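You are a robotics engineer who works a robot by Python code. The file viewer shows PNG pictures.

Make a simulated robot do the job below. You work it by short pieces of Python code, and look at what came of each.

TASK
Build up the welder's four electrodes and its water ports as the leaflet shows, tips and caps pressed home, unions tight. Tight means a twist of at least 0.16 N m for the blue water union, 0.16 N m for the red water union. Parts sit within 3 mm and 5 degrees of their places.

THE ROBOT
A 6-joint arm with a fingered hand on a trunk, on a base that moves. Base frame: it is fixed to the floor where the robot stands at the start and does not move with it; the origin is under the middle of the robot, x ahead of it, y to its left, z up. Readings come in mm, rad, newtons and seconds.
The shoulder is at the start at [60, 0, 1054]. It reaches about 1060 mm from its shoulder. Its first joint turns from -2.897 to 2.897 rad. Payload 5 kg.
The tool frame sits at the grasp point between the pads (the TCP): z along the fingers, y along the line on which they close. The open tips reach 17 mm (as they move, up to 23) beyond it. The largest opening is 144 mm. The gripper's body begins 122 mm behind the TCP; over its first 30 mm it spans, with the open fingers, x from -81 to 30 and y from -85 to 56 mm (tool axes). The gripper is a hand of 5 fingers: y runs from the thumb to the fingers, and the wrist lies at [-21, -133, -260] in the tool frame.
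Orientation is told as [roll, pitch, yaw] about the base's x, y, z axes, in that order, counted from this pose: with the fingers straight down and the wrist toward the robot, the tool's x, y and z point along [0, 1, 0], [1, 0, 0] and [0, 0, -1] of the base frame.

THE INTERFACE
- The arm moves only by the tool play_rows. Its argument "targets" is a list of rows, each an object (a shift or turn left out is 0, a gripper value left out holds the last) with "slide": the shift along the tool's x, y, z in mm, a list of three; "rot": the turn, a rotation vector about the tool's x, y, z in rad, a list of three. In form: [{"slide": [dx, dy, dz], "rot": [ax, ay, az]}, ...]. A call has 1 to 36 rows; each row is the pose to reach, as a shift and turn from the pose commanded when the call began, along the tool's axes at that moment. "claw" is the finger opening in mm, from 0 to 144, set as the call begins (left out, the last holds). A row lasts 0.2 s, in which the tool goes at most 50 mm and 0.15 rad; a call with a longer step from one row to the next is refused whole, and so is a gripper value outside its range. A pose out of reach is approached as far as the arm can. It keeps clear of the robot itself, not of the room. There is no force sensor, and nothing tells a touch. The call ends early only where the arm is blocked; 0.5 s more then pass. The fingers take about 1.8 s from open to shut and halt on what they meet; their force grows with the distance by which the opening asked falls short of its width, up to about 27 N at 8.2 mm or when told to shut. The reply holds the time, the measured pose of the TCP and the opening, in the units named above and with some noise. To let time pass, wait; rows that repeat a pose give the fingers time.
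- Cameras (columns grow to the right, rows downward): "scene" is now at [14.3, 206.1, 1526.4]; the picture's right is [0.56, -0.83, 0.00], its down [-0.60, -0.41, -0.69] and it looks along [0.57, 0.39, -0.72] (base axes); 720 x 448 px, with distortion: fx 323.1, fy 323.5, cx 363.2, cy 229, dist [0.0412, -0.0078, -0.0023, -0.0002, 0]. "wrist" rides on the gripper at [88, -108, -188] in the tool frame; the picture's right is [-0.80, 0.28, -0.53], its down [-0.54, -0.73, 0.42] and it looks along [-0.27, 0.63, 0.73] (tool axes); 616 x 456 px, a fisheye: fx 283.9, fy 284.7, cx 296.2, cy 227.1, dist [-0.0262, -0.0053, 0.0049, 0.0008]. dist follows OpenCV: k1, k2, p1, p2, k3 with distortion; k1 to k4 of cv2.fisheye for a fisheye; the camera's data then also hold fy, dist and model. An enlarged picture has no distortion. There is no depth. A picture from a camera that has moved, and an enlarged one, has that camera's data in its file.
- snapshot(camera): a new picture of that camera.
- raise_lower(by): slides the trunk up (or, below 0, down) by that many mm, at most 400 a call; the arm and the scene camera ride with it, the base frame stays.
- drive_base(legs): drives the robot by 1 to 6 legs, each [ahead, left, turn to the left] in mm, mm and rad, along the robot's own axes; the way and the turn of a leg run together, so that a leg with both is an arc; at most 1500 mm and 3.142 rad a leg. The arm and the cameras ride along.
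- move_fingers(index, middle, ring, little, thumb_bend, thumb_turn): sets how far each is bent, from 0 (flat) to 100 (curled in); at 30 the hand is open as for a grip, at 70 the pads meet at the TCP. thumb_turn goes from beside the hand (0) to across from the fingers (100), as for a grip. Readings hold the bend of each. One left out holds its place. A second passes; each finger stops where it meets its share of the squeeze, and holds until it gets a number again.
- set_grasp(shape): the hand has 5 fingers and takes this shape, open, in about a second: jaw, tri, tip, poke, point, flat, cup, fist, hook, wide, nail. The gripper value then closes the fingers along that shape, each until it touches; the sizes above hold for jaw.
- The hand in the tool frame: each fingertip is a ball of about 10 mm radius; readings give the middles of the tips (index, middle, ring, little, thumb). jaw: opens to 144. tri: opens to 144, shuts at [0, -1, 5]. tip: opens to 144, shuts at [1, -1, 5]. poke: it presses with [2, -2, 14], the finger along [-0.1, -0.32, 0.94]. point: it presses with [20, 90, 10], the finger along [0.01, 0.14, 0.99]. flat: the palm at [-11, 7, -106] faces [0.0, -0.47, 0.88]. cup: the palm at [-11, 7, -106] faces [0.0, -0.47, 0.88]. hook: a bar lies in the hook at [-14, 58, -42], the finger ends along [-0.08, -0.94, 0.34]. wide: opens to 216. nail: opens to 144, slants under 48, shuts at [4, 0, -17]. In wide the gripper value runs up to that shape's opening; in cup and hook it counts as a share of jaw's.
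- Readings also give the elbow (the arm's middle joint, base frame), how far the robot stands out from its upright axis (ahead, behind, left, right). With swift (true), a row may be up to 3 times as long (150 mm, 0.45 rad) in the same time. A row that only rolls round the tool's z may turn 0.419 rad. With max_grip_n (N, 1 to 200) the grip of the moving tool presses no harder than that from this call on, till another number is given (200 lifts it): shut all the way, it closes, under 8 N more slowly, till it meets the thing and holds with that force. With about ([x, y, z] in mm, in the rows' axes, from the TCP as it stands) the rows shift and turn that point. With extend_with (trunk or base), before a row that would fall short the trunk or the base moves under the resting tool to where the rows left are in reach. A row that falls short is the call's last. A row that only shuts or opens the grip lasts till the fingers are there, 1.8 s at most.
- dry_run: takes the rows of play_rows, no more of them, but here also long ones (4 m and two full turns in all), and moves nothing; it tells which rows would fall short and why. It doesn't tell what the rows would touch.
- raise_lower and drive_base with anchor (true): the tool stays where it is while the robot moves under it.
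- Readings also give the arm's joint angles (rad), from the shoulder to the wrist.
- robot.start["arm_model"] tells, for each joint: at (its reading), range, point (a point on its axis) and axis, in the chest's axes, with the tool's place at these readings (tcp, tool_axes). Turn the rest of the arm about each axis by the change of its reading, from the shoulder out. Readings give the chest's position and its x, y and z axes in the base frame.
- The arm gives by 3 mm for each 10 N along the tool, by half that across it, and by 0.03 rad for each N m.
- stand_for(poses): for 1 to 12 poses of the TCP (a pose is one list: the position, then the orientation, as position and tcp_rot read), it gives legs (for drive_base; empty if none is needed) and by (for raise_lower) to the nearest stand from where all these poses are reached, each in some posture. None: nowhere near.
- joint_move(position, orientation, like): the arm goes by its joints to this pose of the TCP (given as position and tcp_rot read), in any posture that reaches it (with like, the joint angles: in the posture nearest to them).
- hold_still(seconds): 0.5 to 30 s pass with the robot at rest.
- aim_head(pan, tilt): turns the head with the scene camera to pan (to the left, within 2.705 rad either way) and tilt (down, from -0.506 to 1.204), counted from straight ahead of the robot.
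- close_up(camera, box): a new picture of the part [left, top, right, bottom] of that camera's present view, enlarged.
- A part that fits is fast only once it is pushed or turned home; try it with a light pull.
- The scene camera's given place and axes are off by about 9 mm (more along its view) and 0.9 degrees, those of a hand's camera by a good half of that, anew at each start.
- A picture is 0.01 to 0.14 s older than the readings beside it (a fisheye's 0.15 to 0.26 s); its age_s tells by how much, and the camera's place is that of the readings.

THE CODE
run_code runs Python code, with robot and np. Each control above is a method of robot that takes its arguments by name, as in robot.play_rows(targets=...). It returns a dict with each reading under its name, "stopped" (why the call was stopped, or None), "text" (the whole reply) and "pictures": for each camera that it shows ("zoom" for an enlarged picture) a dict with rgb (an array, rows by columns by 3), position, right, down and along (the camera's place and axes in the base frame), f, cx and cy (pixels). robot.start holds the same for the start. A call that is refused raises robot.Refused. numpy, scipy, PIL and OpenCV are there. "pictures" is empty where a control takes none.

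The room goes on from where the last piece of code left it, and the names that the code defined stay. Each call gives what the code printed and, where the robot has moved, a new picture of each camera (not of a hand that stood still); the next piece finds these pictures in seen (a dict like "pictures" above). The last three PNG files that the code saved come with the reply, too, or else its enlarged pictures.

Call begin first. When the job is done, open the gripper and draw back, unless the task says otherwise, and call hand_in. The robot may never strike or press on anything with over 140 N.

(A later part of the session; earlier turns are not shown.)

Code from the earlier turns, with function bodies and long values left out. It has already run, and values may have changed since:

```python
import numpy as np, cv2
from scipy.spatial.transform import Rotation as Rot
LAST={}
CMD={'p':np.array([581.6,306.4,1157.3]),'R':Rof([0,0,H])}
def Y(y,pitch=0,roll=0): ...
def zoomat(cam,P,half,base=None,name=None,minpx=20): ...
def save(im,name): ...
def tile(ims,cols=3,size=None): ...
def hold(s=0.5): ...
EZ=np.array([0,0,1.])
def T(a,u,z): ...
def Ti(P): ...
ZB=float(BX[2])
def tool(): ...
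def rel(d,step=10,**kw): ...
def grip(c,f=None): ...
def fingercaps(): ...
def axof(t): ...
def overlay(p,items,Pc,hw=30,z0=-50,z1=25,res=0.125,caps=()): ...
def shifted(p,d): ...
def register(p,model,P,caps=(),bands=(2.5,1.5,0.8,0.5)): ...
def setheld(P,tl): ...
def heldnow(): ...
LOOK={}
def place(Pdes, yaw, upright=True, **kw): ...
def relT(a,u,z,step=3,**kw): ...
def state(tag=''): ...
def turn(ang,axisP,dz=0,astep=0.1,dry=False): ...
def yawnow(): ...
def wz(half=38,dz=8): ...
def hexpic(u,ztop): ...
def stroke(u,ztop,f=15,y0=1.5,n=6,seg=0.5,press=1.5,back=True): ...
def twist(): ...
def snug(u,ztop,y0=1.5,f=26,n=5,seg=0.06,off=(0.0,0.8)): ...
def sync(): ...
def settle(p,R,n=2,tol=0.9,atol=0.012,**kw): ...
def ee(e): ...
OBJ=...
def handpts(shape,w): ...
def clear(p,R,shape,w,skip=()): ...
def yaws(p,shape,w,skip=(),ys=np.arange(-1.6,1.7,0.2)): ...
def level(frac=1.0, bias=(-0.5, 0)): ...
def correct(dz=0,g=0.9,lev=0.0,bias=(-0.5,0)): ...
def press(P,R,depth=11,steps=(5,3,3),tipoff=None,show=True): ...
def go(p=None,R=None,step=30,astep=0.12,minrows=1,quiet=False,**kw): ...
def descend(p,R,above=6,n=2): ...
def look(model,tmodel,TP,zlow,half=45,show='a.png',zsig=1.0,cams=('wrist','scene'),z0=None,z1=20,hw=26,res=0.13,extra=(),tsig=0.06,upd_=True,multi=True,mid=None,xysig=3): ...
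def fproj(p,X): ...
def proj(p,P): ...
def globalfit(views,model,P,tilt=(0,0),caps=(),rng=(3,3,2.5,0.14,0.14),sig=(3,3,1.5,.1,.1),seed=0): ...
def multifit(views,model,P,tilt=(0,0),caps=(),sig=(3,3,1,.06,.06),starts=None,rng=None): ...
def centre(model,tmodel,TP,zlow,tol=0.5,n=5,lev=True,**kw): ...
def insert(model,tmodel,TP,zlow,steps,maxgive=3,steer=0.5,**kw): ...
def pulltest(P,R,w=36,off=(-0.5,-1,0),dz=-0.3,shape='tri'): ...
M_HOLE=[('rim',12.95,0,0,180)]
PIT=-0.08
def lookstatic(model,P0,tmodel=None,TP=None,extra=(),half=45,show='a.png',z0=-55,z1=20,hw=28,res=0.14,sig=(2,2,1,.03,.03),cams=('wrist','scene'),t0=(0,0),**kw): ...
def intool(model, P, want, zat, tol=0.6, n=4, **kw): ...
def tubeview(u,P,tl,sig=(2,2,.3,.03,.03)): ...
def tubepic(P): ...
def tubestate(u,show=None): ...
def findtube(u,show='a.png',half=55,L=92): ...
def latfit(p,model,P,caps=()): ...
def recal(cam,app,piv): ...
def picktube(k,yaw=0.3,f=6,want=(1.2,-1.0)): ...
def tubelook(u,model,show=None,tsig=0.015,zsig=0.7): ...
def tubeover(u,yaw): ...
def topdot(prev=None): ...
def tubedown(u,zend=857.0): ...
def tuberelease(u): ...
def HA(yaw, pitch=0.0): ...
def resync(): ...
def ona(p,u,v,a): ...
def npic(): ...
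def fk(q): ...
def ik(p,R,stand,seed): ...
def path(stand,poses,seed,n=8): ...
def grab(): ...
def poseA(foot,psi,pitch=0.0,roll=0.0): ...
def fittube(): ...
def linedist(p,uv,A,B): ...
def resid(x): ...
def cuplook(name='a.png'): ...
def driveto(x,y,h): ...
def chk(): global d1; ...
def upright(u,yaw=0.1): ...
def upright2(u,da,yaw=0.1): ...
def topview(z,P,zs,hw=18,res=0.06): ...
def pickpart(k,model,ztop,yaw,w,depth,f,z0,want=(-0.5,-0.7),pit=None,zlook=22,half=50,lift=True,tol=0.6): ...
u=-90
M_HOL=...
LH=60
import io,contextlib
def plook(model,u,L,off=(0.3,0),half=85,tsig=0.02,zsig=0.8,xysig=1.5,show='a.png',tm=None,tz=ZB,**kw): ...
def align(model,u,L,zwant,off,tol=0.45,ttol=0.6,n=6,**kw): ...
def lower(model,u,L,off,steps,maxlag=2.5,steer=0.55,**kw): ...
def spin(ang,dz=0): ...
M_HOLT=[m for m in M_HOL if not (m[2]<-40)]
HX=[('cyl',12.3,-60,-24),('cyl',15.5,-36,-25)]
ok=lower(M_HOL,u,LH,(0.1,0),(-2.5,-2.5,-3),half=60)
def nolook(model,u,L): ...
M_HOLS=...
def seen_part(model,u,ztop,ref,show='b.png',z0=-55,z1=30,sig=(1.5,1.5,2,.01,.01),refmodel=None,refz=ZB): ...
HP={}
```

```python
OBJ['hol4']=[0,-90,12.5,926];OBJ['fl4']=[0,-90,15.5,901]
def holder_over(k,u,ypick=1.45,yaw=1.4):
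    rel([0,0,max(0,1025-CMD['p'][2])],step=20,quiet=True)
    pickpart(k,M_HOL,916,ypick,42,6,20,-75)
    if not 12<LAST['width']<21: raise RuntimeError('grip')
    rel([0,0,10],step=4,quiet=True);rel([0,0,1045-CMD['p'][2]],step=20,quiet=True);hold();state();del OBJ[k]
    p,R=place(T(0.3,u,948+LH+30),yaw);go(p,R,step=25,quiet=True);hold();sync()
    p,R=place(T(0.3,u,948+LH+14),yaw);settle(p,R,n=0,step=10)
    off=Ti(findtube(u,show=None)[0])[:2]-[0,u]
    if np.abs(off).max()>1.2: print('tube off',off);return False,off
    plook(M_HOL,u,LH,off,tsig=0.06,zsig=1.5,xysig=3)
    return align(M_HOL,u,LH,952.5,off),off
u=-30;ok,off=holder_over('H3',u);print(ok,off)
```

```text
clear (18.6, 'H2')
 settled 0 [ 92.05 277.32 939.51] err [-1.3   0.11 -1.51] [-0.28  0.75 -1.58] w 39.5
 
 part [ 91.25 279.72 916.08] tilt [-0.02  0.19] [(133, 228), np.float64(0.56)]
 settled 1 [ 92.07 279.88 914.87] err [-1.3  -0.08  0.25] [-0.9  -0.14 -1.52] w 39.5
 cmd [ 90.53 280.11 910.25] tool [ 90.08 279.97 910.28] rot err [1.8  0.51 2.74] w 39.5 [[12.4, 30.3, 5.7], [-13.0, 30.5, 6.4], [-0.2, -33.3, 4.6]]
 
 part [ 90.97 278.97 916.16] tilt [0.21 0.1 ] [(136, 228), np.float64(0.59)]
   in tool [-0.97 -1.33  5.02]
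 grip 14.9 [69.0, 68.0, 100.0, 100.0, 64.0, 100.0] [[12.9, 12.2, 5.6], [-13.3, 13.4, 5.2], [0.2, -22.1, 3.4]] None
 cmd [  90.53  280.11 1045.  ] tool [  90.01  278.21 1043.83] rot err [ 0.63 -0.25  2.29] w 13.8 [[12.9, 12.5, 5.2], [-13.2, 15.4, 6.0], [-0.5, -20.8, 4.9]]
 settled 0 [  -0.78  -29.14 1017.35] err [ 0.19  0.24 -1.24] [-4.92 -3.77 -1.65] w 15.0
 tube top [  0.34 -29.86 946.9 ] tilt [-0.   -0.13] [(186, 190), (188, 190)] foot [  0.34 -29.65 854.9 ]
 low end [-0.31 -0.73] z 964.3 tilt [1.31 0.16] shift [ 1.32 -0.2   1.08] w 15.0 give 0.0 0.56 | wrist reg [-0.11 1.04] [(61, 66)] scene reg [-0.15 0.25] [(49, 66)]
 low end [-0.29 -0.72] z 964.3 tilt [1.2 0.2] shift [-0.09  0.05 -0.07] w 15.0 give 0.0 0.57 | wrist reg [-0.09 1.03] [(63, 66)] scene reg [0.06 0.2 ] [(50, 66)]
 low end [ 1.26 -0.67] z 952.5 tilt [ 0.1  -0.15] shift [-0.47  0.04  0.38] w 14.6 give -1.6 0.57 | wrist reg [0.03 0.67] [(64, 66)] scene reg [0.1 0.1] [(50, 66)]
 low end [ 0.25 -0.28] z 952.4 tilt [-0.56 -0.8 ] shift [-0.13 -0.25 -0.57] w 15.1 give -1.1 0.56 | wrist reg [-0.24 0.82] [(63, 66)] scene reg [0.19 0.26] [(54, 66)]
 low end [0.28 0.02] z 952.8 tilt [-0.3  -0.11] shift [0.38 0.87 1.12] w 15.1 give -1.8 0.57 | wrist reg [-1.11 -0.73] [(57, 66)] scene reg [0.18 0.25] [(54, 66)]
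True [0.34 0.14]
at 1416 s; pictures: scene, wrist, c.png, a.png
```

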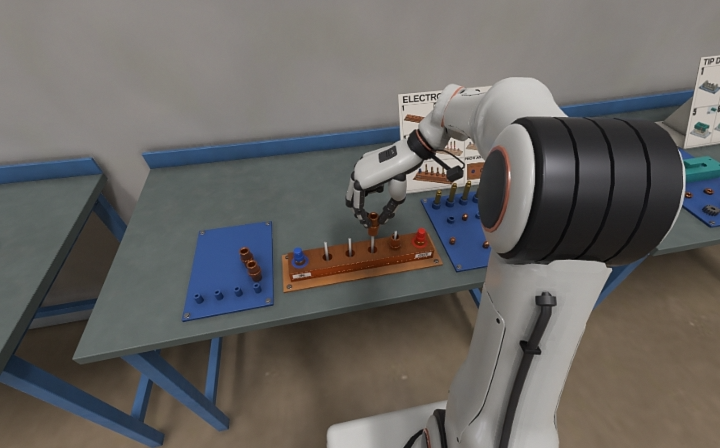

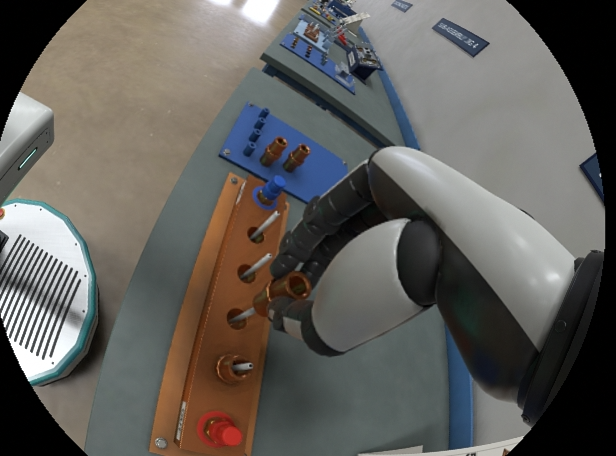

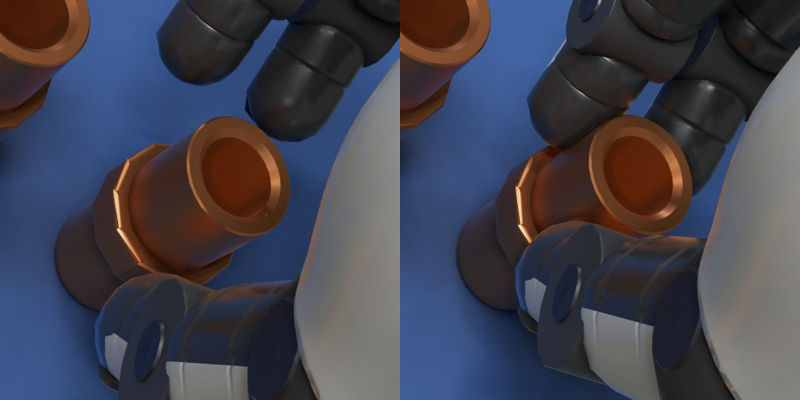

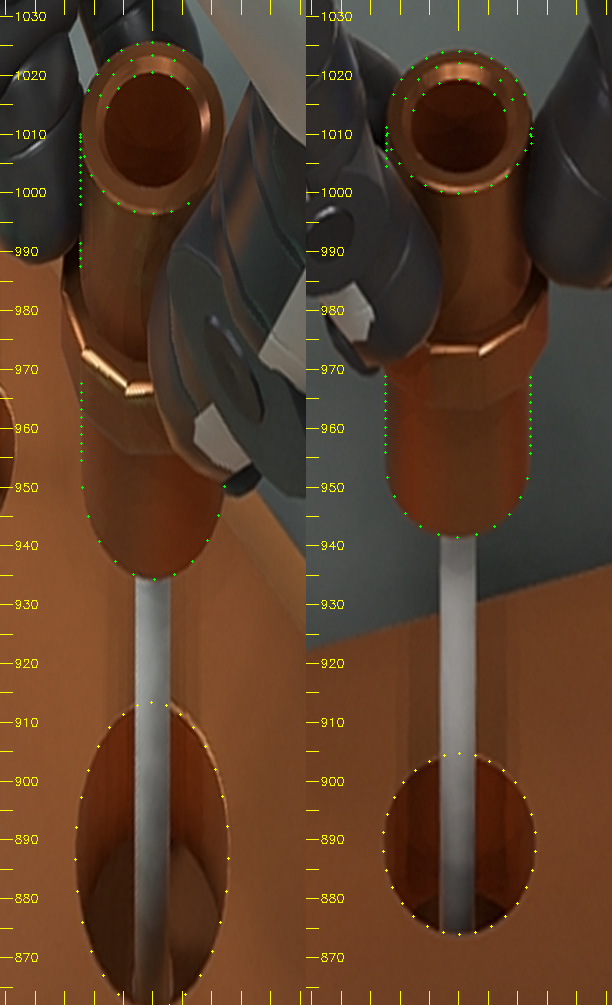

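```python
def holder_in(u,off,y0=1.4,y1=0.95):
    if not lower(M_HOL,u,LH,off,(-2.8,-2.2,-2.2,-3,-4)): return 'thread'
    spin(y1-y0);plook(M_HOL,u,LH,(0.2,0))
    if not lower(M_HOL,u,LH,(0.2,0),(-14,-14,-10),half=70,steer=0.8): return 'slide'
    align(M_HOL,u,LH,893,(0.1,0),half=60,tol=0.7,ttol=0.8)
    if np.hypot(*ee(LOOK['e'])[:2])>1.1: return 'align'
    if not lower(M_HOL,u,LH,(0.1,0),(-2.5,-2.5,-3),half=60): return 'entry'
    if not lower(M_HOLT,u,LH,(0.1,0),(-5,-5),half=60,extra=HX,tsig=0.004,steer=0.4): return 'socket'
    zb=LOOK['B'][2];relT(0,0,-(zb-867),step=2);hold();nolook(M_HOLT,u,LH)
    for dz in (-2.5,-2.5):
        relT(0,0,dz,step=1.5);hold();nolook(M_HOLT,u,LH)
    return 'ok' if LOOK['P'][2]<927.8 else 'high'
def holder_release():
    relT(0,0,3,step=2);grip(33,20);relT(0,0,45,step=6);rel([0,0,60],step=20,quiet=True);hold();sync()
print(clear(T(0,u,921),Y(0.95,PIT),'tri',33,skip=('tube3',)))
res=holder_in(u,off);print(res)
if res=='ok': holder_release();HP[u]=seen_part(M_HOLS,u,926,30)
```

```text
(8.9, 'tube2')
 low end [-1.46 -0.05] z 949.7 tilt [-0.19 -0.41] shift [ 0.73 -0.64 -0.65] w 15.0 give -1.4 0.58 | wrist reg [-1.77 0.01] [(61, 66)] scene reg [0.25 0.26] [(51, 66)]
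 low end [-0.99  0.09] z 947.5 tilt [-0.18 -0.44] shift [-1.37  0.31  0.26] w 15.0 give -1.7 0.58 | wrist reg [-0.41 -0.41] [(62, 66)] scene reg [0.22 0.2 ] [(47, 66)]
 low end [0.43 0.47] z 945.9 tilt [-0.35 -0.17] shift [ 0.07 -0.21 -0.31] w 14.1 give -0.8 0.57 | wrist reg [-0.38 0.33] [(62, 66)] scene reg [-0.02 0.19] [(54, 66)]
 low end [ 0.22 -0.08] z 942.0 tilt [-0.48 -0.08] shift [ 0.16 -0.25 -0.79] w 14.1 give -0.9 0.55 | wrist reg [-0.28 0.93] [(63, 66)] scene reg [0.07 0.26] [(61, 66)]
 low end [ 0.42 -0.16] z 938.7 tilt [-0.48 -0.03] shift [0.64 0.08 0.47] w 14.1 give -0.7 0.55 | wrist reg [-0.97 0.76] [(59, 66)] scene reg [-0.17 0.15] [(58, 66)]
 low end [0.52 0.16] z 938.3 tilt [-0.45  0.92] shift [-0.29  1.12  0.28] w 14.0 give -1.4 0.55 | wrist reg [-0.56 0.53] [(61, 66)] scene reg [0. 0.09] [(56, 66)]
 low end [-1.63  0.75] z 924.7 tilt [-0.45  0.85] shift [-1.17 -0.18  0.23] w 14.0 give -1.2 0.54 | wrist reg [0.36 0.52] [(51, 66)] scene reg [0.15 0.15] [(63, 66)]
 low end [ 1.37 -0.74] z 910.1 tilt [-0.62  0.57] shift [ 1.44  0.49 -0.32] w 13.9 give -1.5 0.51 | wrist reg [-1. -0.14] [(43, 66)] scene reg [0.17 0.07] [(48, 66)]
 low end [0.31 0.69] z 900.8 tilt [-0.8   0.44] shift [-1.35 -0.06  0.71] w 13.9 give -1.5 0.5 | wrist reg [-0.32 -0.36] [(34, 66)] scene reg [0.25 0.08] [(37, 66)]
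 low end [0.36 0.72] z 900.9 tilt [-0.76  0.45] shift [-0.01  0.04  0.04] w 13.9 give -1.5 0.53 | wrist reg [-0.3 -0.42] [(36, 66)] scene reg [0.22 0.18] [(39, 66)]
 low end [-0.    0.48] z 893.5 tilt [-0.24 -0.01] shift [1.02 0.05 0.1 ] w 13.9 give -1.8 0.53 | wrist reg [-1.19 -0.46] [(29, 66)] scene reg [0.07 0.12] [(34, 66)]
 low end [-0.82 -0.88] z 891.6 tilt [-0.09  0.08] shift [-1.17 -0.37  0.34] w 13.9 give -1.6 0.38 | wrist reg [0.95 0.38] [(17, 66)] scene reg [-0.08 0.18] [(33, 66)]
 low end [-0.08  0.34] z 889.8 tilt [-0.05  0.16] shift [0.94 0.83 0.06] w 13.9 give -0.9 0.39 | wrist reg [ 0.67 -0.15] [(10, 66)] scene reg [-0.13 0.17] [(28, 66)]
    lag 1.3
 low end [-0.31  0.1 ] z 887.3 tilt [-0.27  0.1 ] shift [ 0.76 -0.02  0.26] w 13.9 give -0.7 0.51 | wrist reg [-2.19 -1.11] [(26, 66)] scene reg [-0.13 0.4 ] [(23, 66)]
    lag 1.8
 low end [ 0.43 -0.11] z 882.6 tilt [-0.23  0.06] shift [-1.42 -0.7  -0.66] w 13.9 give 0.3 0.57 | wrist reg [-0.21 -0.23] [(28, 66)] scene reg [-0.36 0.26] [(29, 66)]
 low end [0.26 0.5 ] z 876.3 tilt [-0.24  0.11] shift [-0.08 -1.62  0.23] w 13.9 give -1.3 0.47 | wrist reg [-0.37 1.38] [(18, 66)] scene reg [-0.25 0.32] [(22, 66)]
 top [ -0.34 -30.31 927.3 ] give -0.6 w 13.4
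 top [  0.25 -30.16 925.79] give 0.9 w 13.4
 top [  0.9  -29.55 925.71] give 3.2 w 13.0
ok
 grip 32.5 [61.0, 61.0, 95.0, 96.0, 61.0, 100.0] [[12.8, 26.6, 5.8], [-11.1, 26.4, 6.8], [0.3, -28.0, 3.8]] None
 seen [  0.38 -30.02 925.87] [-0.27  0.35] [(113, 148), (80, 148), np.float64(0.45)]
at 1450 s; pictures: scene, wrist, a.png, b.png
```

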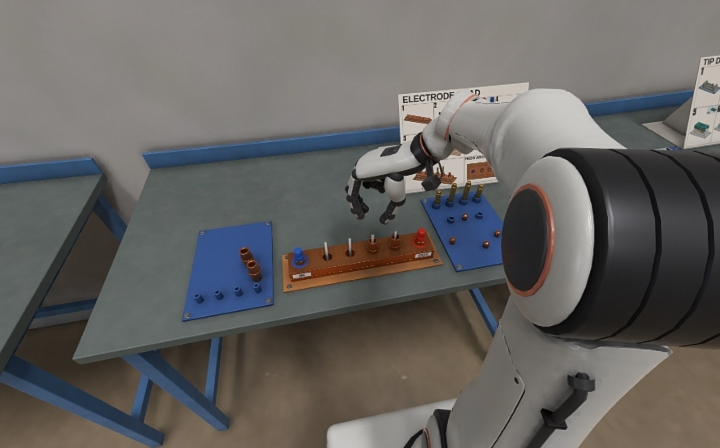

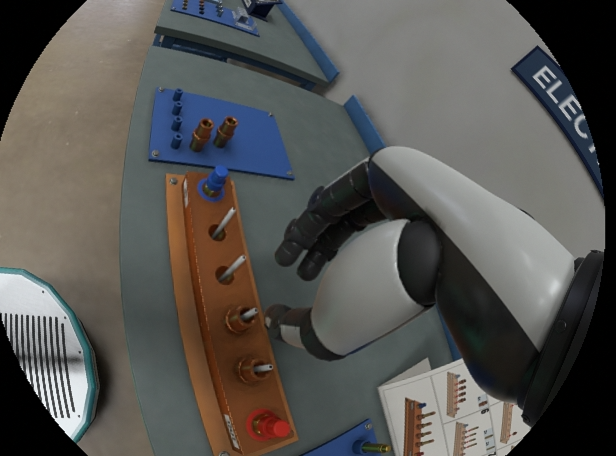

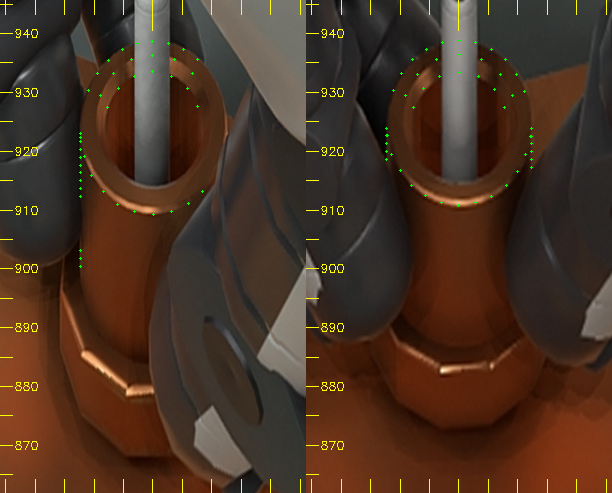

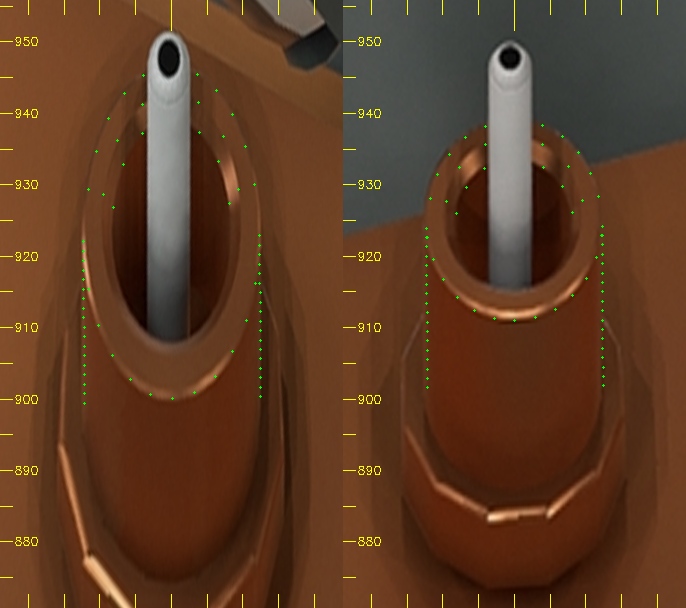

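```python
OBJ['hol3']=[0,-30,12.5,926];OBJ['fl3']=[0,-30,15.5,901]
u=30;ok,off=holder_over('H2',u,ypick=1.5,yaw=1.45);print(ok,off)
```

```text
clear (20.2, 'H1')
 settled 0 [ 38.66 291.   936.8 ] err [2.01 3.28 1.2 ] [-0.14 -0.51  1.65] w 40.9
 
 part [ 39.99 293.39 916.05] tilt [-0.05  0.17] [(152, 228), np.float64(0.57)]
 settled 1 [ 39.61 292.98 915.56] err [-0.25  0.71 -0.48] [-0.69  0.69  0.6 ] w 40.9
 cmd [ 39.49 293.88 909.85] tool [ 38.63 293.15 909.67] rot err [ 1.07 -1.02 -0.36] w 40.9 [[12.9, 30.7, 5.4], [-12.3, 31.5, 5.8], [-0.4, -33.1, 3.9]]
 
 part [ 40.17 293.41 916.12] tilt [0.1  0.06] [(131, 228), np.float64(0.57)]
   in tool [-1.49 -0.01  4.57]
 
 part [ 40.2  293.58 916.2 ] tilt [0.1  0.06] [(146, 228), np.float64(0.59)]
   in tool [-0.34 -1.1   4.28]
 grip 11.2 [67.0, 67.0, 99.0, 100.0, 64.0, 100.0] [[13.9, 13.5, 6.0], [-11.8, 14.2, 6.3], [-0.3, -22.1, 4.2]] None
Traceback (most recent call last):
  File "code148", line 2, in <module>
    u=30;ok,off=holder_over('H2',u,ypick=1.5,yaw=1.45);print(ok,off)
                ~~~~~~~~~~~^^^^^^^^^^^^^^^^^^^^^^^^^^^
  File "code146", line 5, in holder_over
    if not 12<LAST['width']<21: raise RuntimeError('grip')
                                ^^^^^^^^^^^^^^^^^^^^^^^^^^
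RuntimeError: grip
at 1462 s; pictures: scene, wrist, a.png, c.png
```

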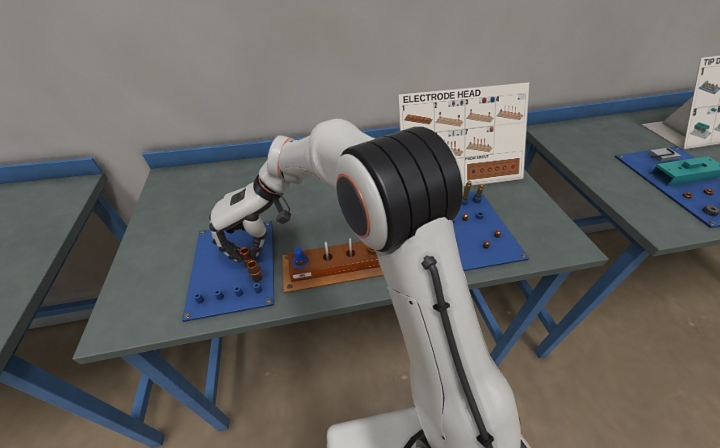

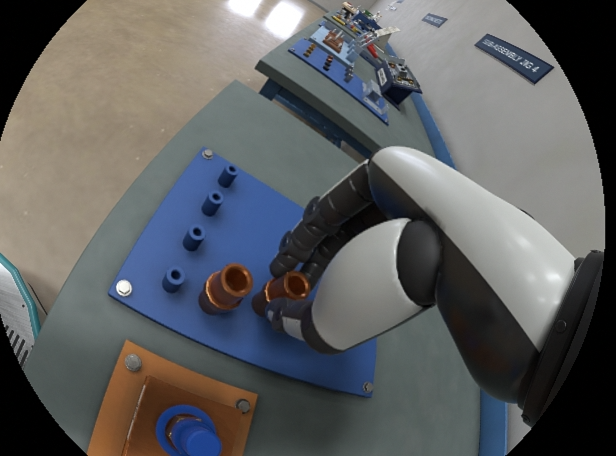

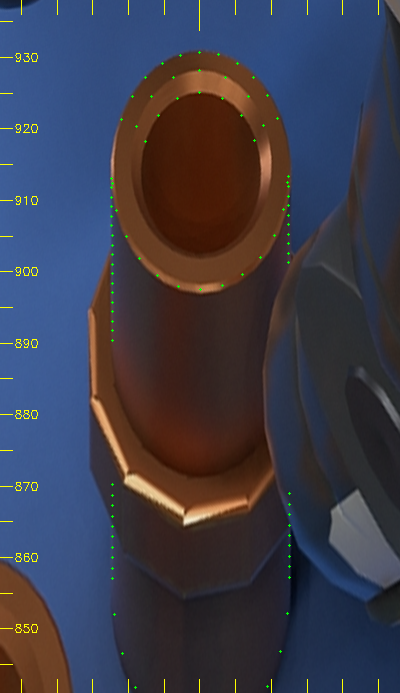

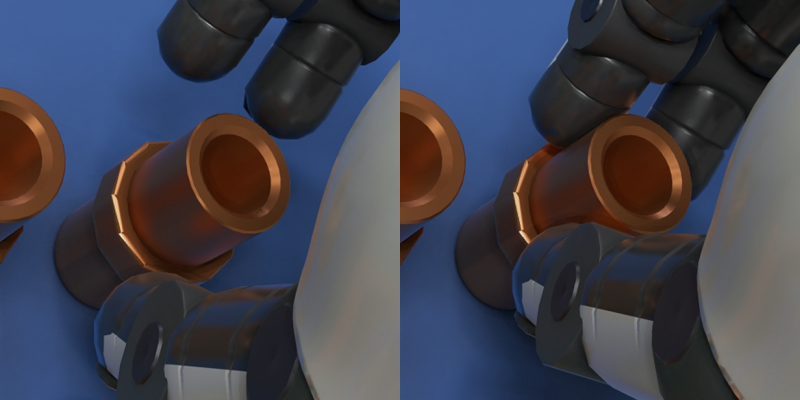

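```python
def holder_carry(k,u,yaw):
    rel([0,0,10],step=4,quiet=True);rel([0,0,1045-CMD['p'][2]],step=20,quiet=True);hold();state();del OBJ[k]
    p,R=place(T(0.3,u,948+LH+30),yaw);go(p,R,step=25,quiet=True);hold();sync()
    p,R=place(T(0.3,u,948+LH+14),yaw);settle(p,R,n=0,step=10)
    off=Ti(findtube(u,show=None)[0])[:2]-[0,u]
    if np.abs(off).max()>1.2: print('tube off',off);return False,off
    plook(M_HOL,u,LH,off,tsig=0.06,zsig=1.5,xysig=3)
    return align(M_HOL,u,LH,952.5,off),off
ok,off=holder_carry('H2',u,1.45);print(ok,off)
print(clear(T(0,u,921),Y(1.0,PIT),'tri',32,skip=('tube2',)))
```

```text
cmd [  40.43  294.43 1045.  ] tool [  40.95  292.68 1045.31] rot err [2.1  0.78 1.06] w 12.1 [[12.9, 12.9, 6.1], [-11.8, 14.2, 6.3], [0.8, -22.9, 3.9]]
 settled 0 [   0.97   29.88 1015.74] err [-1.1   0.69 -0.39] [-1.21 -1.88 -2.52] w 11.6
 tube top [  0.36  29.55 947.86] tilt [ 0.09 -0.06] [(175, 190), (190, 190)] foot [  0.21  29.65 855.86]
 low end [-1.23 -1.24] z 963.6 tilt [1.7  0.22] shift [-0.34 -0.54  1.16] w 11.6 give 0.0 0.59 | wrist reg [0.01 0.1 ] [(61, 66)] scene reg [ 0.21 -0.12] [(53, 66)]
 low end [-1.21 -1.28] z 963.6 tilt [1.72 0.25] shift [ 0.03 -0.   -0.03] w 11.6 give 0.0 0.58 | wrist reg [-0.01 0.09] [(62, 66)] scene reg [ 0.19 -0.07] [(56, 66)]
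 low end [-1.45  0.3 ] z 954.8 tilt [ 0.48 -0.24] shift [ 1.21 -0.22 -0.25] w 11.5 give 1.4 0.57 | wrist reg [-1.21 0.2 ] [(60, 66)] scene reg [-0.12 -0.01] [(52, 66)]
 low end [ 0.3  -0.68] z 952.1 tilt [0.15 0.41] shift [-0.51 -0.47  0.06] w 11.5 give 0.7 0.58 | wrist reg [-0.73 0.66] [(62, 66)] scene reg [ 0.02 -0.04] [(50, 66)]
 low end [ 0.35 -0.43] z 952.3 tilt [ 0.1  -0.05] shift [ 0.18  0.26 -0.08] w 11.5 give 1.0 0.57 | wrist reg [-0.95 0.37] [(61, 66)] scene reg [ 0.26 -0.18] [(52, 66)]
 low end [ 0.19 -0.26] z 953.5 tilt [0.17 0.35] shift [-0.63 -0.66  0.66] w 11.9 give 1.5 0.49 | wrist reg [-0.33 1.03] [(61, 66)] scene reg [-0.02 -0.04] [(55, 66)]
True [ 0.36 -0.45]
(7.5, 'tube1')
at 1475 s; pictures: scene, wrist, a.png
```

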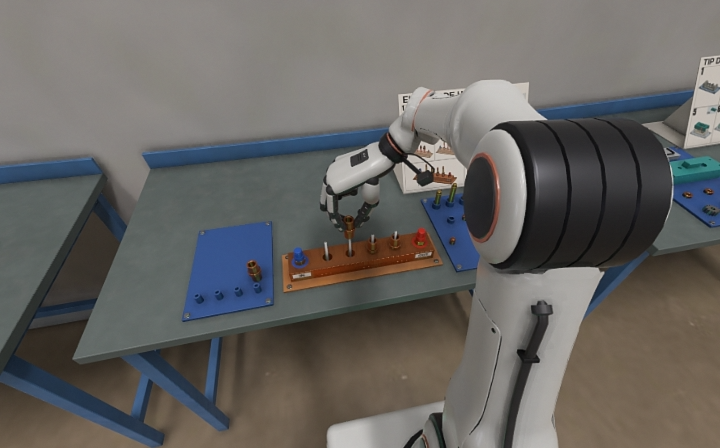

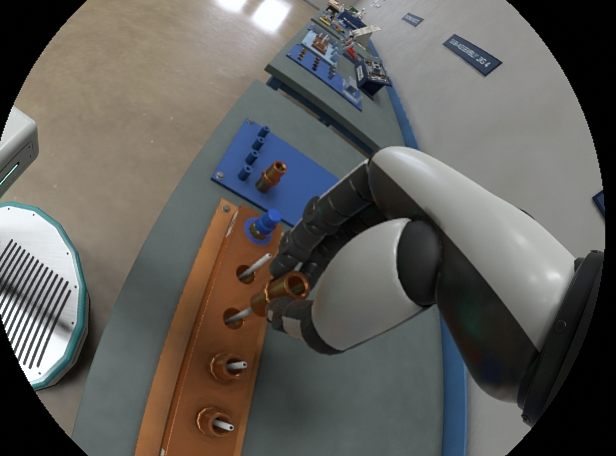

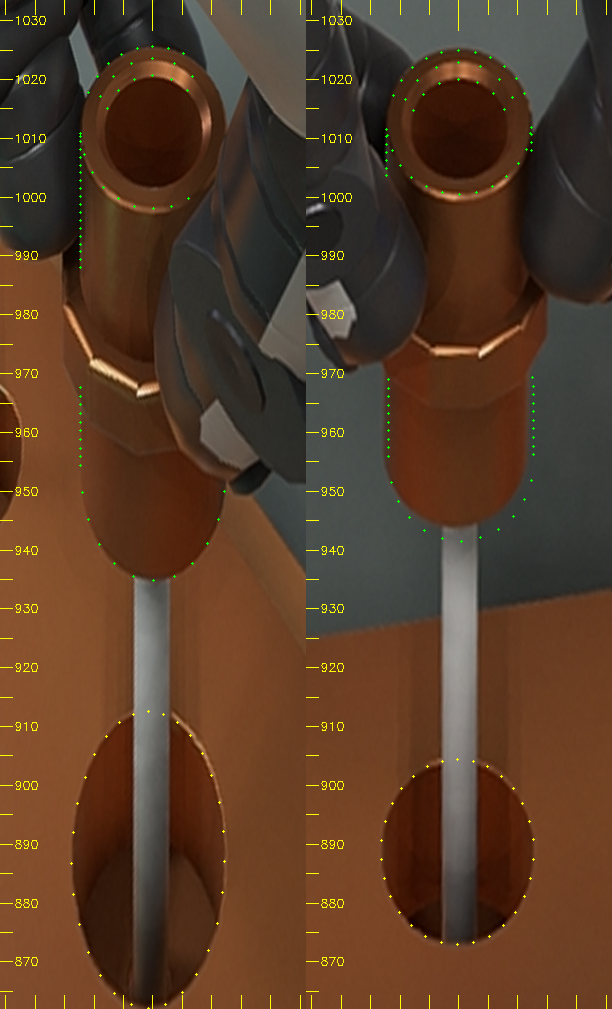

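```python
hold();plook(M_HOL,u,LH,off,tsig=0.06,zsig=1.5,xysig=3);state();save(wz(45),'b.png')
```

```text
low end [3.87 0.26] z 953.3 tilt [-3.6  -0.27] shift [-0.2  -0.14 -0.23] w 11.9 give 1.5 0.56 | wrist reg [-0.35 1.07] [(61, 66)] scene reg [-0.01 -0.03] [(49, 66)]
 cmd [   0.86   31.25 1003.8 ] tool [   0.7    32.13 1005.29] rot err [ 0.16 -0.3   1.43] w 11.9 [[12.2, 13.1, 5.9], [-13.3, 12.8, 4.2], [0.8, -22.9, 3.9]]
at 1476 s; pictures: scene, wrist, a.png, b.png
```

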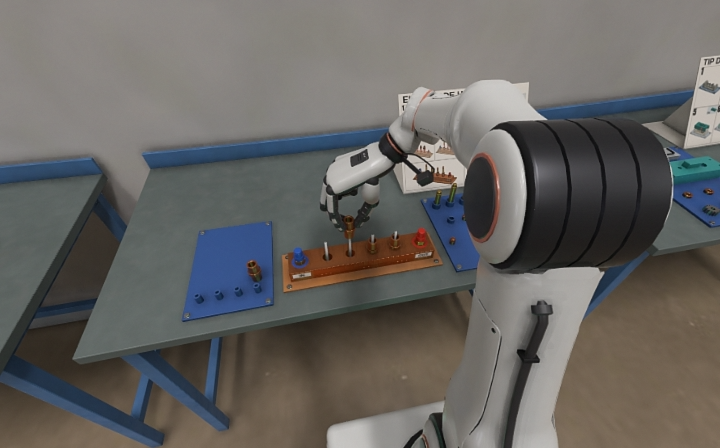

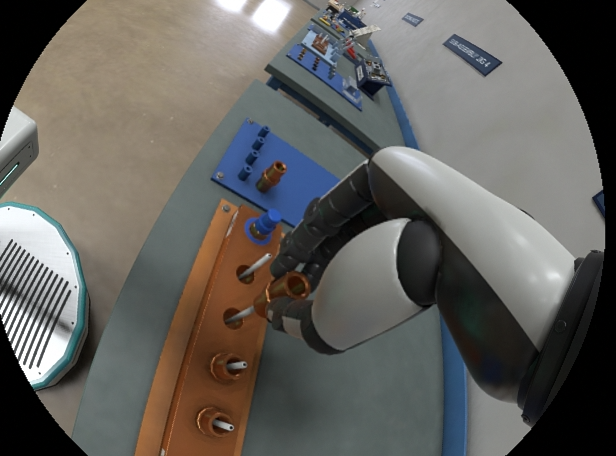

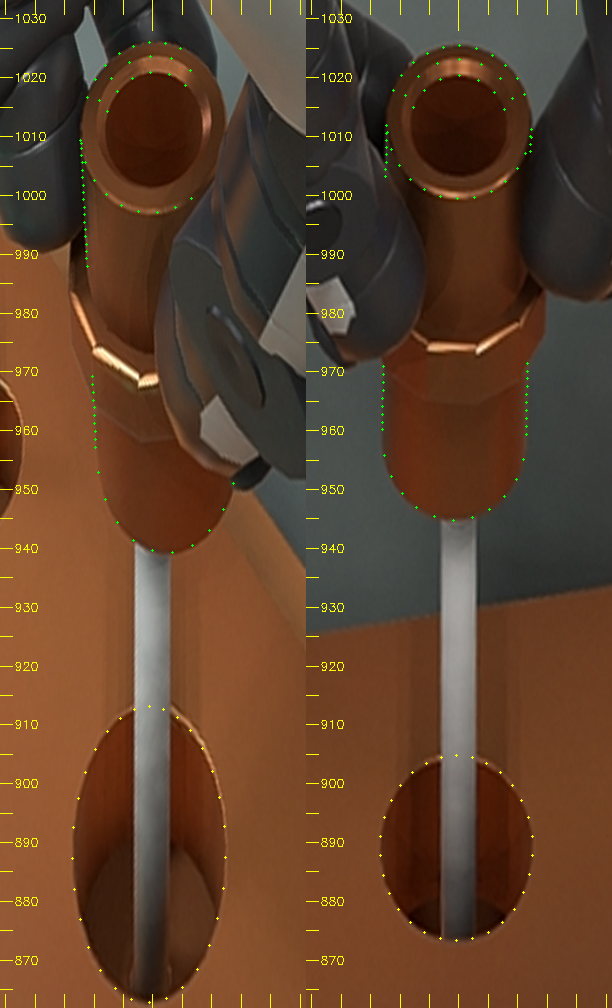

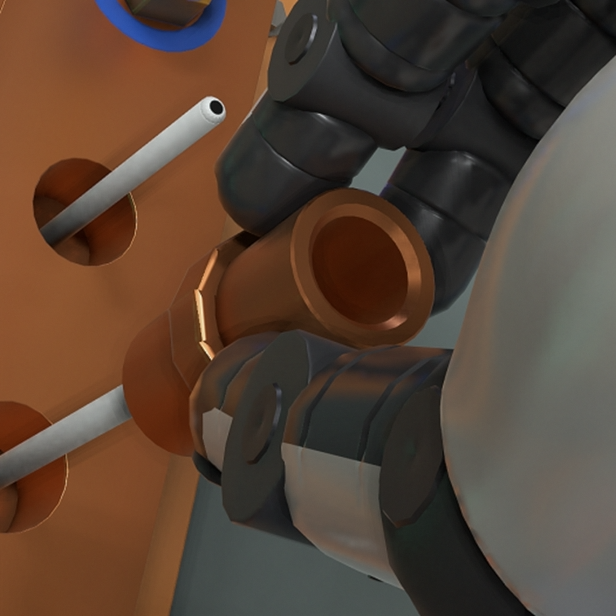

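```python
for i in range(2):
    hold(1.5);plook(M_HOL,u,LH,off,tsig=0.04,zsig=1.5,xysig=2);print([LAST['fingertips'][i] for i in (0,1,4)])
print(align(M_HOL,u,LH,952.5,off,tsig=0.04))
```

```text
low end [3.83 0.34] z 953.3 tilt [-3.35 -0.42] shift [ 0.22 -0.08 -0.07] w 11.9 give 1.5 0.57 | wrist reg [-0.35 1.06] [(62, 66)] scene reg [ 0.12 -0.06] [(55, 66)]
[[12.2, 13.1, 5.9], [-13.3, 12.8, 4.2], [0.0, -22.1, 4.2]]
 low end [3.61 0.48] z 953.5 tilt [-2.95 -0.84] shift [ 0.2  -0.3   0.17] w 11.8 give 1.5 0.55 | wrist reg [-0.31 1.09] [(62, 66)] scene reg [-0.14 -0.06] [(54, 66)]
[[12.2, 13.1, 5.9], [-13.3, 12.8, 4.2], [-0.2, -22.1, 3.3]]
 low end [3.66 0.44] z 953.4 tilt [-2.95 -0.77] shift [ 0.06  0.03 -0.06] w 11.8 give 1.5 0.55 | wrist reg [-0.33 1.1 ] [(63, 66)] scene reg [-0.14 -0.06] [(50, 66)]
 low end [0.98 0.38] z 952.4 tilt [-0.94 -0.47] shift [-0.42  0.22  0.74] w 11.8 give -0.2 0.56 | wrist reg [-0.31 0.32] [(61, 66)] scene reg [0.12 0.04] [(54, 66)]
 low end [-0.17  0.15] z 953.2 tilt [0.16 0.55] shift [ 1.08  1.12 -1.14] w 11.8 give 1.7 0.56 | wrist reg [-0.9 -0.07] [(62, 66)] scene reg [0.11 0.01] [(54, 66)]
True
at 1481 s; pictures: scene, wrist, a.png
```

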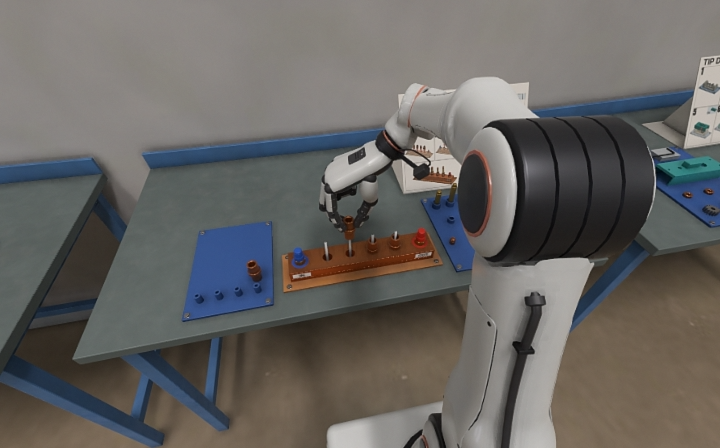

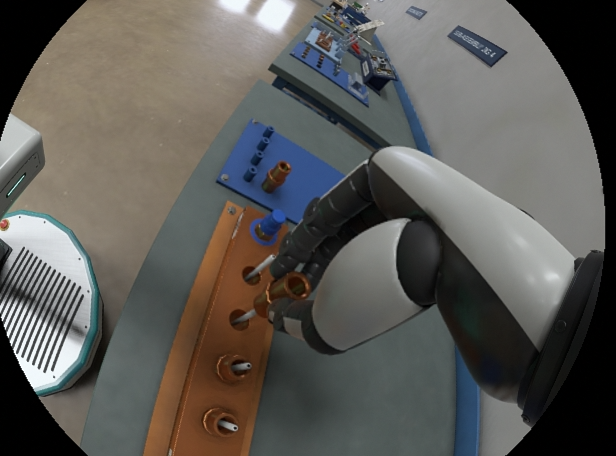

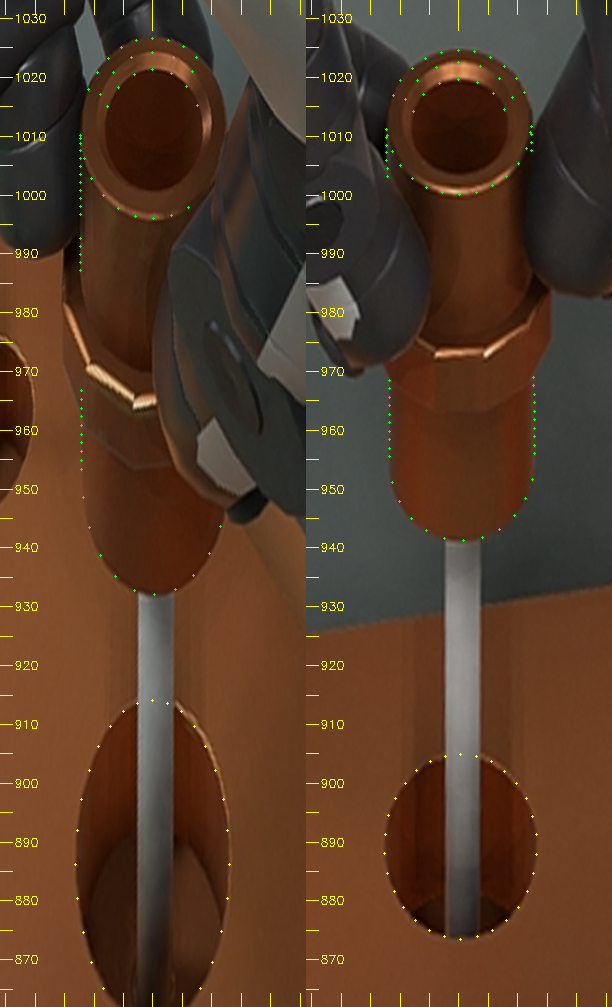

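```python
res=holder_in(u,off,y0=1.45,y1=1.0);print(res)
if res=='ok': holder_release();HP[u]=seen_part(M_HOLS,u,926,90)
```

```text
low end [ 0.33 -0.05] z 951.3 tilt [0.09 0.87] shift [-0.28  0.41 -0.27] w 11.0 give 2.9 0.57 | wrist reg [-0.56 -0.31] [(63, 66)] scene reg [ 0.15 -0.01] [(52, 66)]
 low end [-1.02 -1.04] z 947.7 tilt [1.38 1.01] shift [ 0.59 -0.8   0.4 ] w 11.3 give 1.0 0.59 | wrist reg [-1.09 0.3 ] [(63, 66)] scene reg [ 0.09 -0.01] [(55, 66)]
 low end [-1.03 -0.37] z 946.1 tilt [1.56 0.86] shift [-0.18 -0.23 -0.05] w 11.0 give 1.7 0.58 | wrist reg [-0.75 0.51] [(60, 66)] scene reg [ 0.2 -0.05] [(53, 66)]
 low end [-0.05 -0.48] z 943.0 tilt [1.6  0.99] shift [-0.18 -0.09 -0.66] w 11.0 give 2.3 0.57 | wrist reg [-0.33 1.02] [(60, 66)] scene reg [-0.1 0.05] [(53, 66)]
 low end [-0.59  0.07] z 938.5 tilt [1.82 0.77] shift [-0.53  0.53  0.47] w 11.0 give 1.3 0.58 | wrist reg [-0.76 -0.04] [(62, 66)] scene reg [-0.08 0.07] [(53, 66)]
 low end [-1.18  0.7 ] z 938.3 tilt [ 1.17 -0.17] shift [-0.57  0.14 -0.46] w 10.8 give 1.6 0.54 | wrist reg [-0.49 0.35] [(62, 66)] scene reg [ 0.17 -0.14] [(56, 66)]
 low end [-0.73  0.2 ] z 924.7 tilt [ 1.07 -0.43] shift [-0.01 -0.17  0.76] w 10.7 give 1.3 0.55 | wrist reg [-0.85 0.18] [(50, 66)] scene reg [ 0.05 -0.18] [(61, 66)]
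 low end [0.63 1.2 ] z 912.1 tilt [ 1.63 -0.21] shift [ 0.12 -0.13 -0.15] w 11.5 give 2.7 0.52 | wrist reg [-0.57 0.62] [(44, 66)] scene reg [-0.14 -0.03] [(49, 66)]
    lag 1.8
 low end [ 0.55 -0.02] z 902.0 tilt [ 1.58 -0.31] shift [-0.28  0.41  0.23] w 11.5 give 2.5 0.53 | wrist reg [-0.49 0.12] [(35, 66)] scene reg [ 0.11 -0. ] [(43, 66)]
    lag 1.7
 low end [ 0.76 -0.04] z 901.8 tilt [ 1.6  -0.24] shift [ 0.14  0.05 -0.22] w 11.5 give 2.5 0.54 | wrist reg [-0.47 0.1 ] [(37, 66)] scene reg [ 0.25 -0.14] [(41, 66)]
 low end [ 1.08 -0.79] z 892.7 tilt [-0.47  0.65] shift [ 0.61  0.97 -0.58] w 11.6 give 1.9 0.51 | wrist reg [-0.38 -0.25] [(33, 66)] scene reg [ 0.03 -0.14] [(30, 66)]
 low end [-0.    0.43] z 892.6 tilt [-0.11 -0.1 ] shift [ 0.14 -0.99  0.48] w 11.5 give 1.3 0.52 | wrist reg [-0.68 0.51] [(30, 66)] scene reg [ 0.05 -0.29] [(22, 66)]
 low end [-0.4   0.24] z 891.8 tilt [ 0.16 -0.36] shift [-0.82 -0.51  1.42] w 11.7 give 1.6 0.43 | wrist reg [-0.14 0.74] [(34, 66)] scene reg [-0.24 -0.13] [(31, 66)]
    lag 1.7
 low end [-0.85  0.16] z 888.0 tilt [ 0.82 -0.66] shift [ 1.3  -0.41 -0.16] w 11.7 give 0.4 0.5 | wrist reg [-1.67 0.3 ] [(29, 66)] scene reg [-0.04 -0.17] [(23, 66)]
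 low end [0.15 0.1 ] z 885.8 tilt [-0.21 -1.02] shift [-0.75  0.62 -1.47] w 11.7 give 2.7 0.47 | wrist reg [-0.11 0.15] [(28, 66)] scene reg [-0.06 -0.21] [(32, 66)]
    lag 1.2
 low end [-0.15 -0.23] z 880.9 tilt [-0.18 -0.94] shift [-0.22  0.27  1.75] w 10.9 give 1.1 0.5 | wrist reg [-1.08 -0.46] [(22, 66)] scene reg [-0.22 -0.07] [(26, 66)]
 low end [ 0.63 -0.13] z 875.7 tilt [-0.07 -1.04] shift [-0.36  0.39 -0.35] w 10.9 give 1.2 0.44 | wrist reg [-0.38 -0.73] [(22, 66)] scene reg [-0. 0.03] [(26, 66)]
 top [ -1.25  30.21 927.25] give 0.3 w 11.0
 top [ -1.69  29.95 927.33] give 3.0 w 11.0
 top [ -1.39  30.23 926.99] give 5.1 w 11.7
ok
 grip 33.4 [60.0, 61.0, 95.0, 96.0, 60.0, 100.0] [[11.7, 26.1, 5.5], [-11.8, 26.8, 5.8], [1.0, -28.6, 3.9]] None
 seen [ -0.64  30.32 926.25] [0.18 0.3 ] [(140, 148), (95, 148), np.float64(0.46)]
at 1516 s; pictures: scene, wrist, a.png, b.png
```

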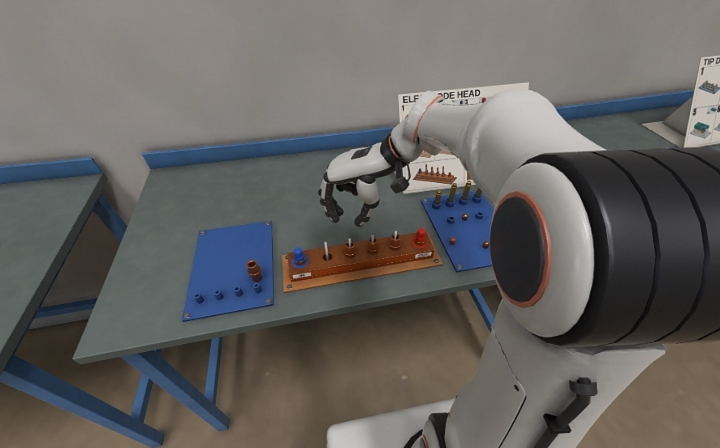

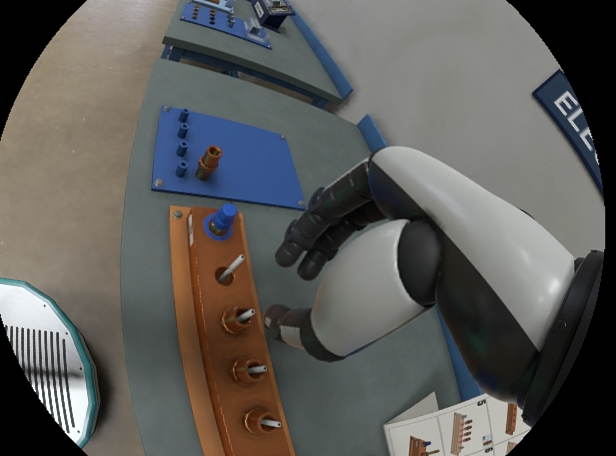

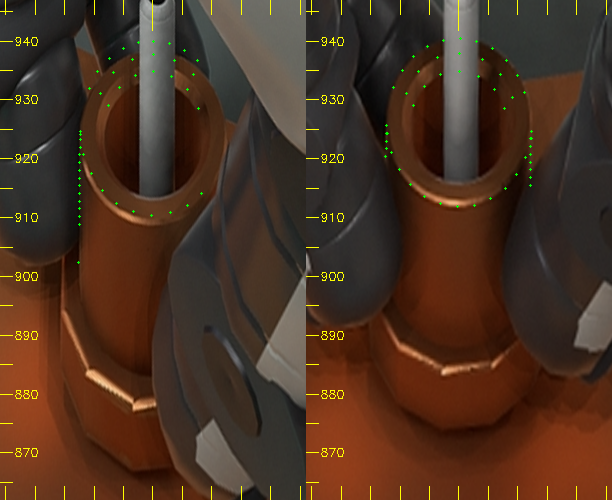

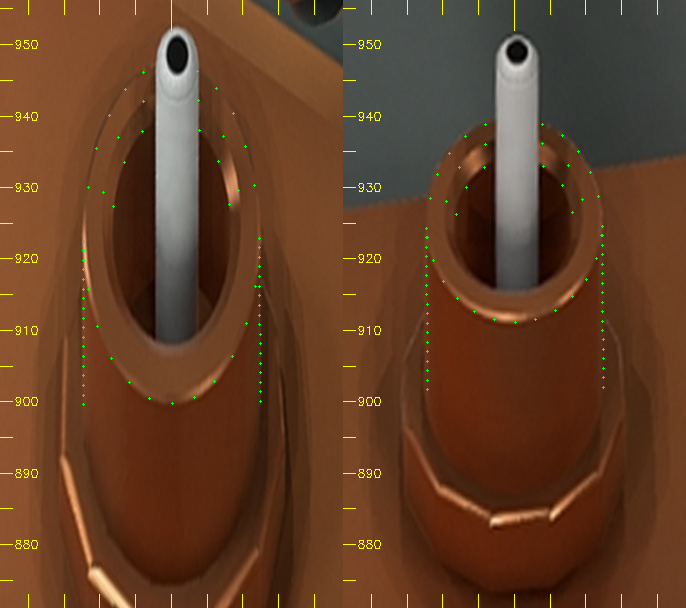

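```python
OBJ['hol2']=[0,30,12.5,926];OBJ['fl2']=[0,30,15.5,901]
u=90
pickpart('H1',M_HOL,916,1.5,42,6,17,-75)
ft=np.array(LAST['fingertips']);sep=ft[:2,1].mean()-ft[4,1];print(sep)
if 33<sep<40:
    ok,off=holder_carry('H1',u,1.5);print(ok,off)
yaws(T(0,u,921),'tri',32,skip=('tube1',),ys=np.arange(0.8,1.5,0.1))
```

```text
clear (34.1, 'bu')
 settled 0 [ -6.48 269.34 936.01] err [-0.62  3.82  1.99] [-1.81  1.39 -0.77] w 41.3
 
 part [ -6.66 274.28 916.06] tilt [-0.01  0.18] [(155, 228), np.float64(0.6)]
 settled 1 [ -6.76 275.86 914.93] err [-0.11 -1.3   0.17] [-1.6   1.44 -0.24] w 41.3
 cmd [ -7.21 274.36 910.19] tool [ -6.77 275.25 910.29] rot err [ 0.74 -2.16  2.02] w 41.3 [[11.9, 31.6, 6.2], [-11.8, 31.1, 4.9], [0.6, -32.4, 3.8]]
 
 part [ -6.58 274.84 916.11] tilt [0.02 0.08] [(133, 228), np.float64(0.56)]
   in tool [-0.21 -0.83  5.13]
 grip 15.7 [68.0, 69.0, 98.0, 99.0, 63.0, 100.0] [[12.1, 13.5, 6.8], [-13.1, 12.8, 5.2], [-0.4, -24.1, 4.5]] None
37.25
 cmd [  -7.21  274.36 1045.  ] tool [  -5.76  273.99 1045.54] rot err [ 0.98 -0.44  0.71] w 13.5 [[12.0, 10.5, 6.2], [-13.0, 13.0, 5.0], [-1.6, -22.7, 3.7]]
 settled 0 [   2.43   90.3  1013.71] err [-2.3  -0.37  2.47] [-0.9  -0.05 -0.16] w 0.0
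 tube top [ -0.13  90.27 947.77] tilt [-0.02 -0.04] [(190, 190), (190, 190)] foot [ -0.1   90.33 855.77]
 low end [0.21 7.  ] z 960.6 tilt [ 0.02 -4.36] shift [-2.53  2.83  0.86] w 0.0 give 0.0 0.08 | wrist reg [-0.53 0.34] [(64, 66)] scene reg [-0.11 -0.16] [(54, 66)]
 low end [-0.53  5.98] z 961.0 tilt [-0.21 -3.98] shift [-0.98 -0.62  0.47] w 0.0 give 0.0 0.07 | wrist reg [-0.5 0.3] [(62, 66)] scene reg [-0.19 -0.17] [(52, 66)]
 low end [-3.1  5.8] z 952.6 tilt [ 1.15 -3.12] shift [-1.08  2.25  0.14] w 0.0 give -1.0 -0.02 | wrist reg [-1.02 0.38] [(62, 66)] scene reg [-0.05 -0.1 ] [(48, 66)]
 low end [-5.1   6.02] z 951.7 tilt [ 1.64 -3.12] shift [-2.45  1.72 -0.49] w 0.0 give -1.5 -0.02 | wrist reg [-1.22 0.47] [(64, 66)] scene reg [ 0.19 -0.18] [(49, 66)]
 low end [-3.09  2.29] z 952.2 tilt [ 1.74 -0.73] shift [-1.28  1.57 -0.07] w 0.0 give -1.0 -0.02 | wrist reg [-0.69 -0.29] [(65, 66)] scene reg [ 0.27 -0.24] [(50, 66)]
 low end [-0.84  6.28] z 953.3 tilt [-1.95 -1.76] shift [-2.59  2.82 -0.21] w 0.0 give 0.3 0.0 | wrist reg [-0.44 0.72] [(65, 66)] scene reg [ 0.2 -0.16] [(55, 66)]
 low end [-3.96  1.82] z 952.5 tilt [ 1.25 -0.16] shift [-2.14  2.61 -0.1 ] w 0.0 give -0.4 0.02 | wrist reg [-0.41 -0.58] [(61, 66)] scene reg [ 0.27 -0.17] [(50, 66)]
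False [-0.13  0.27]
0.8:12bu 0.9:9bu 1.0:6bu 1.1:4bu 1.2:3bu 1.3:2bu 1.4:3tube2
at 1541 s; pictures: scene, wrist, c.png, a.png
```

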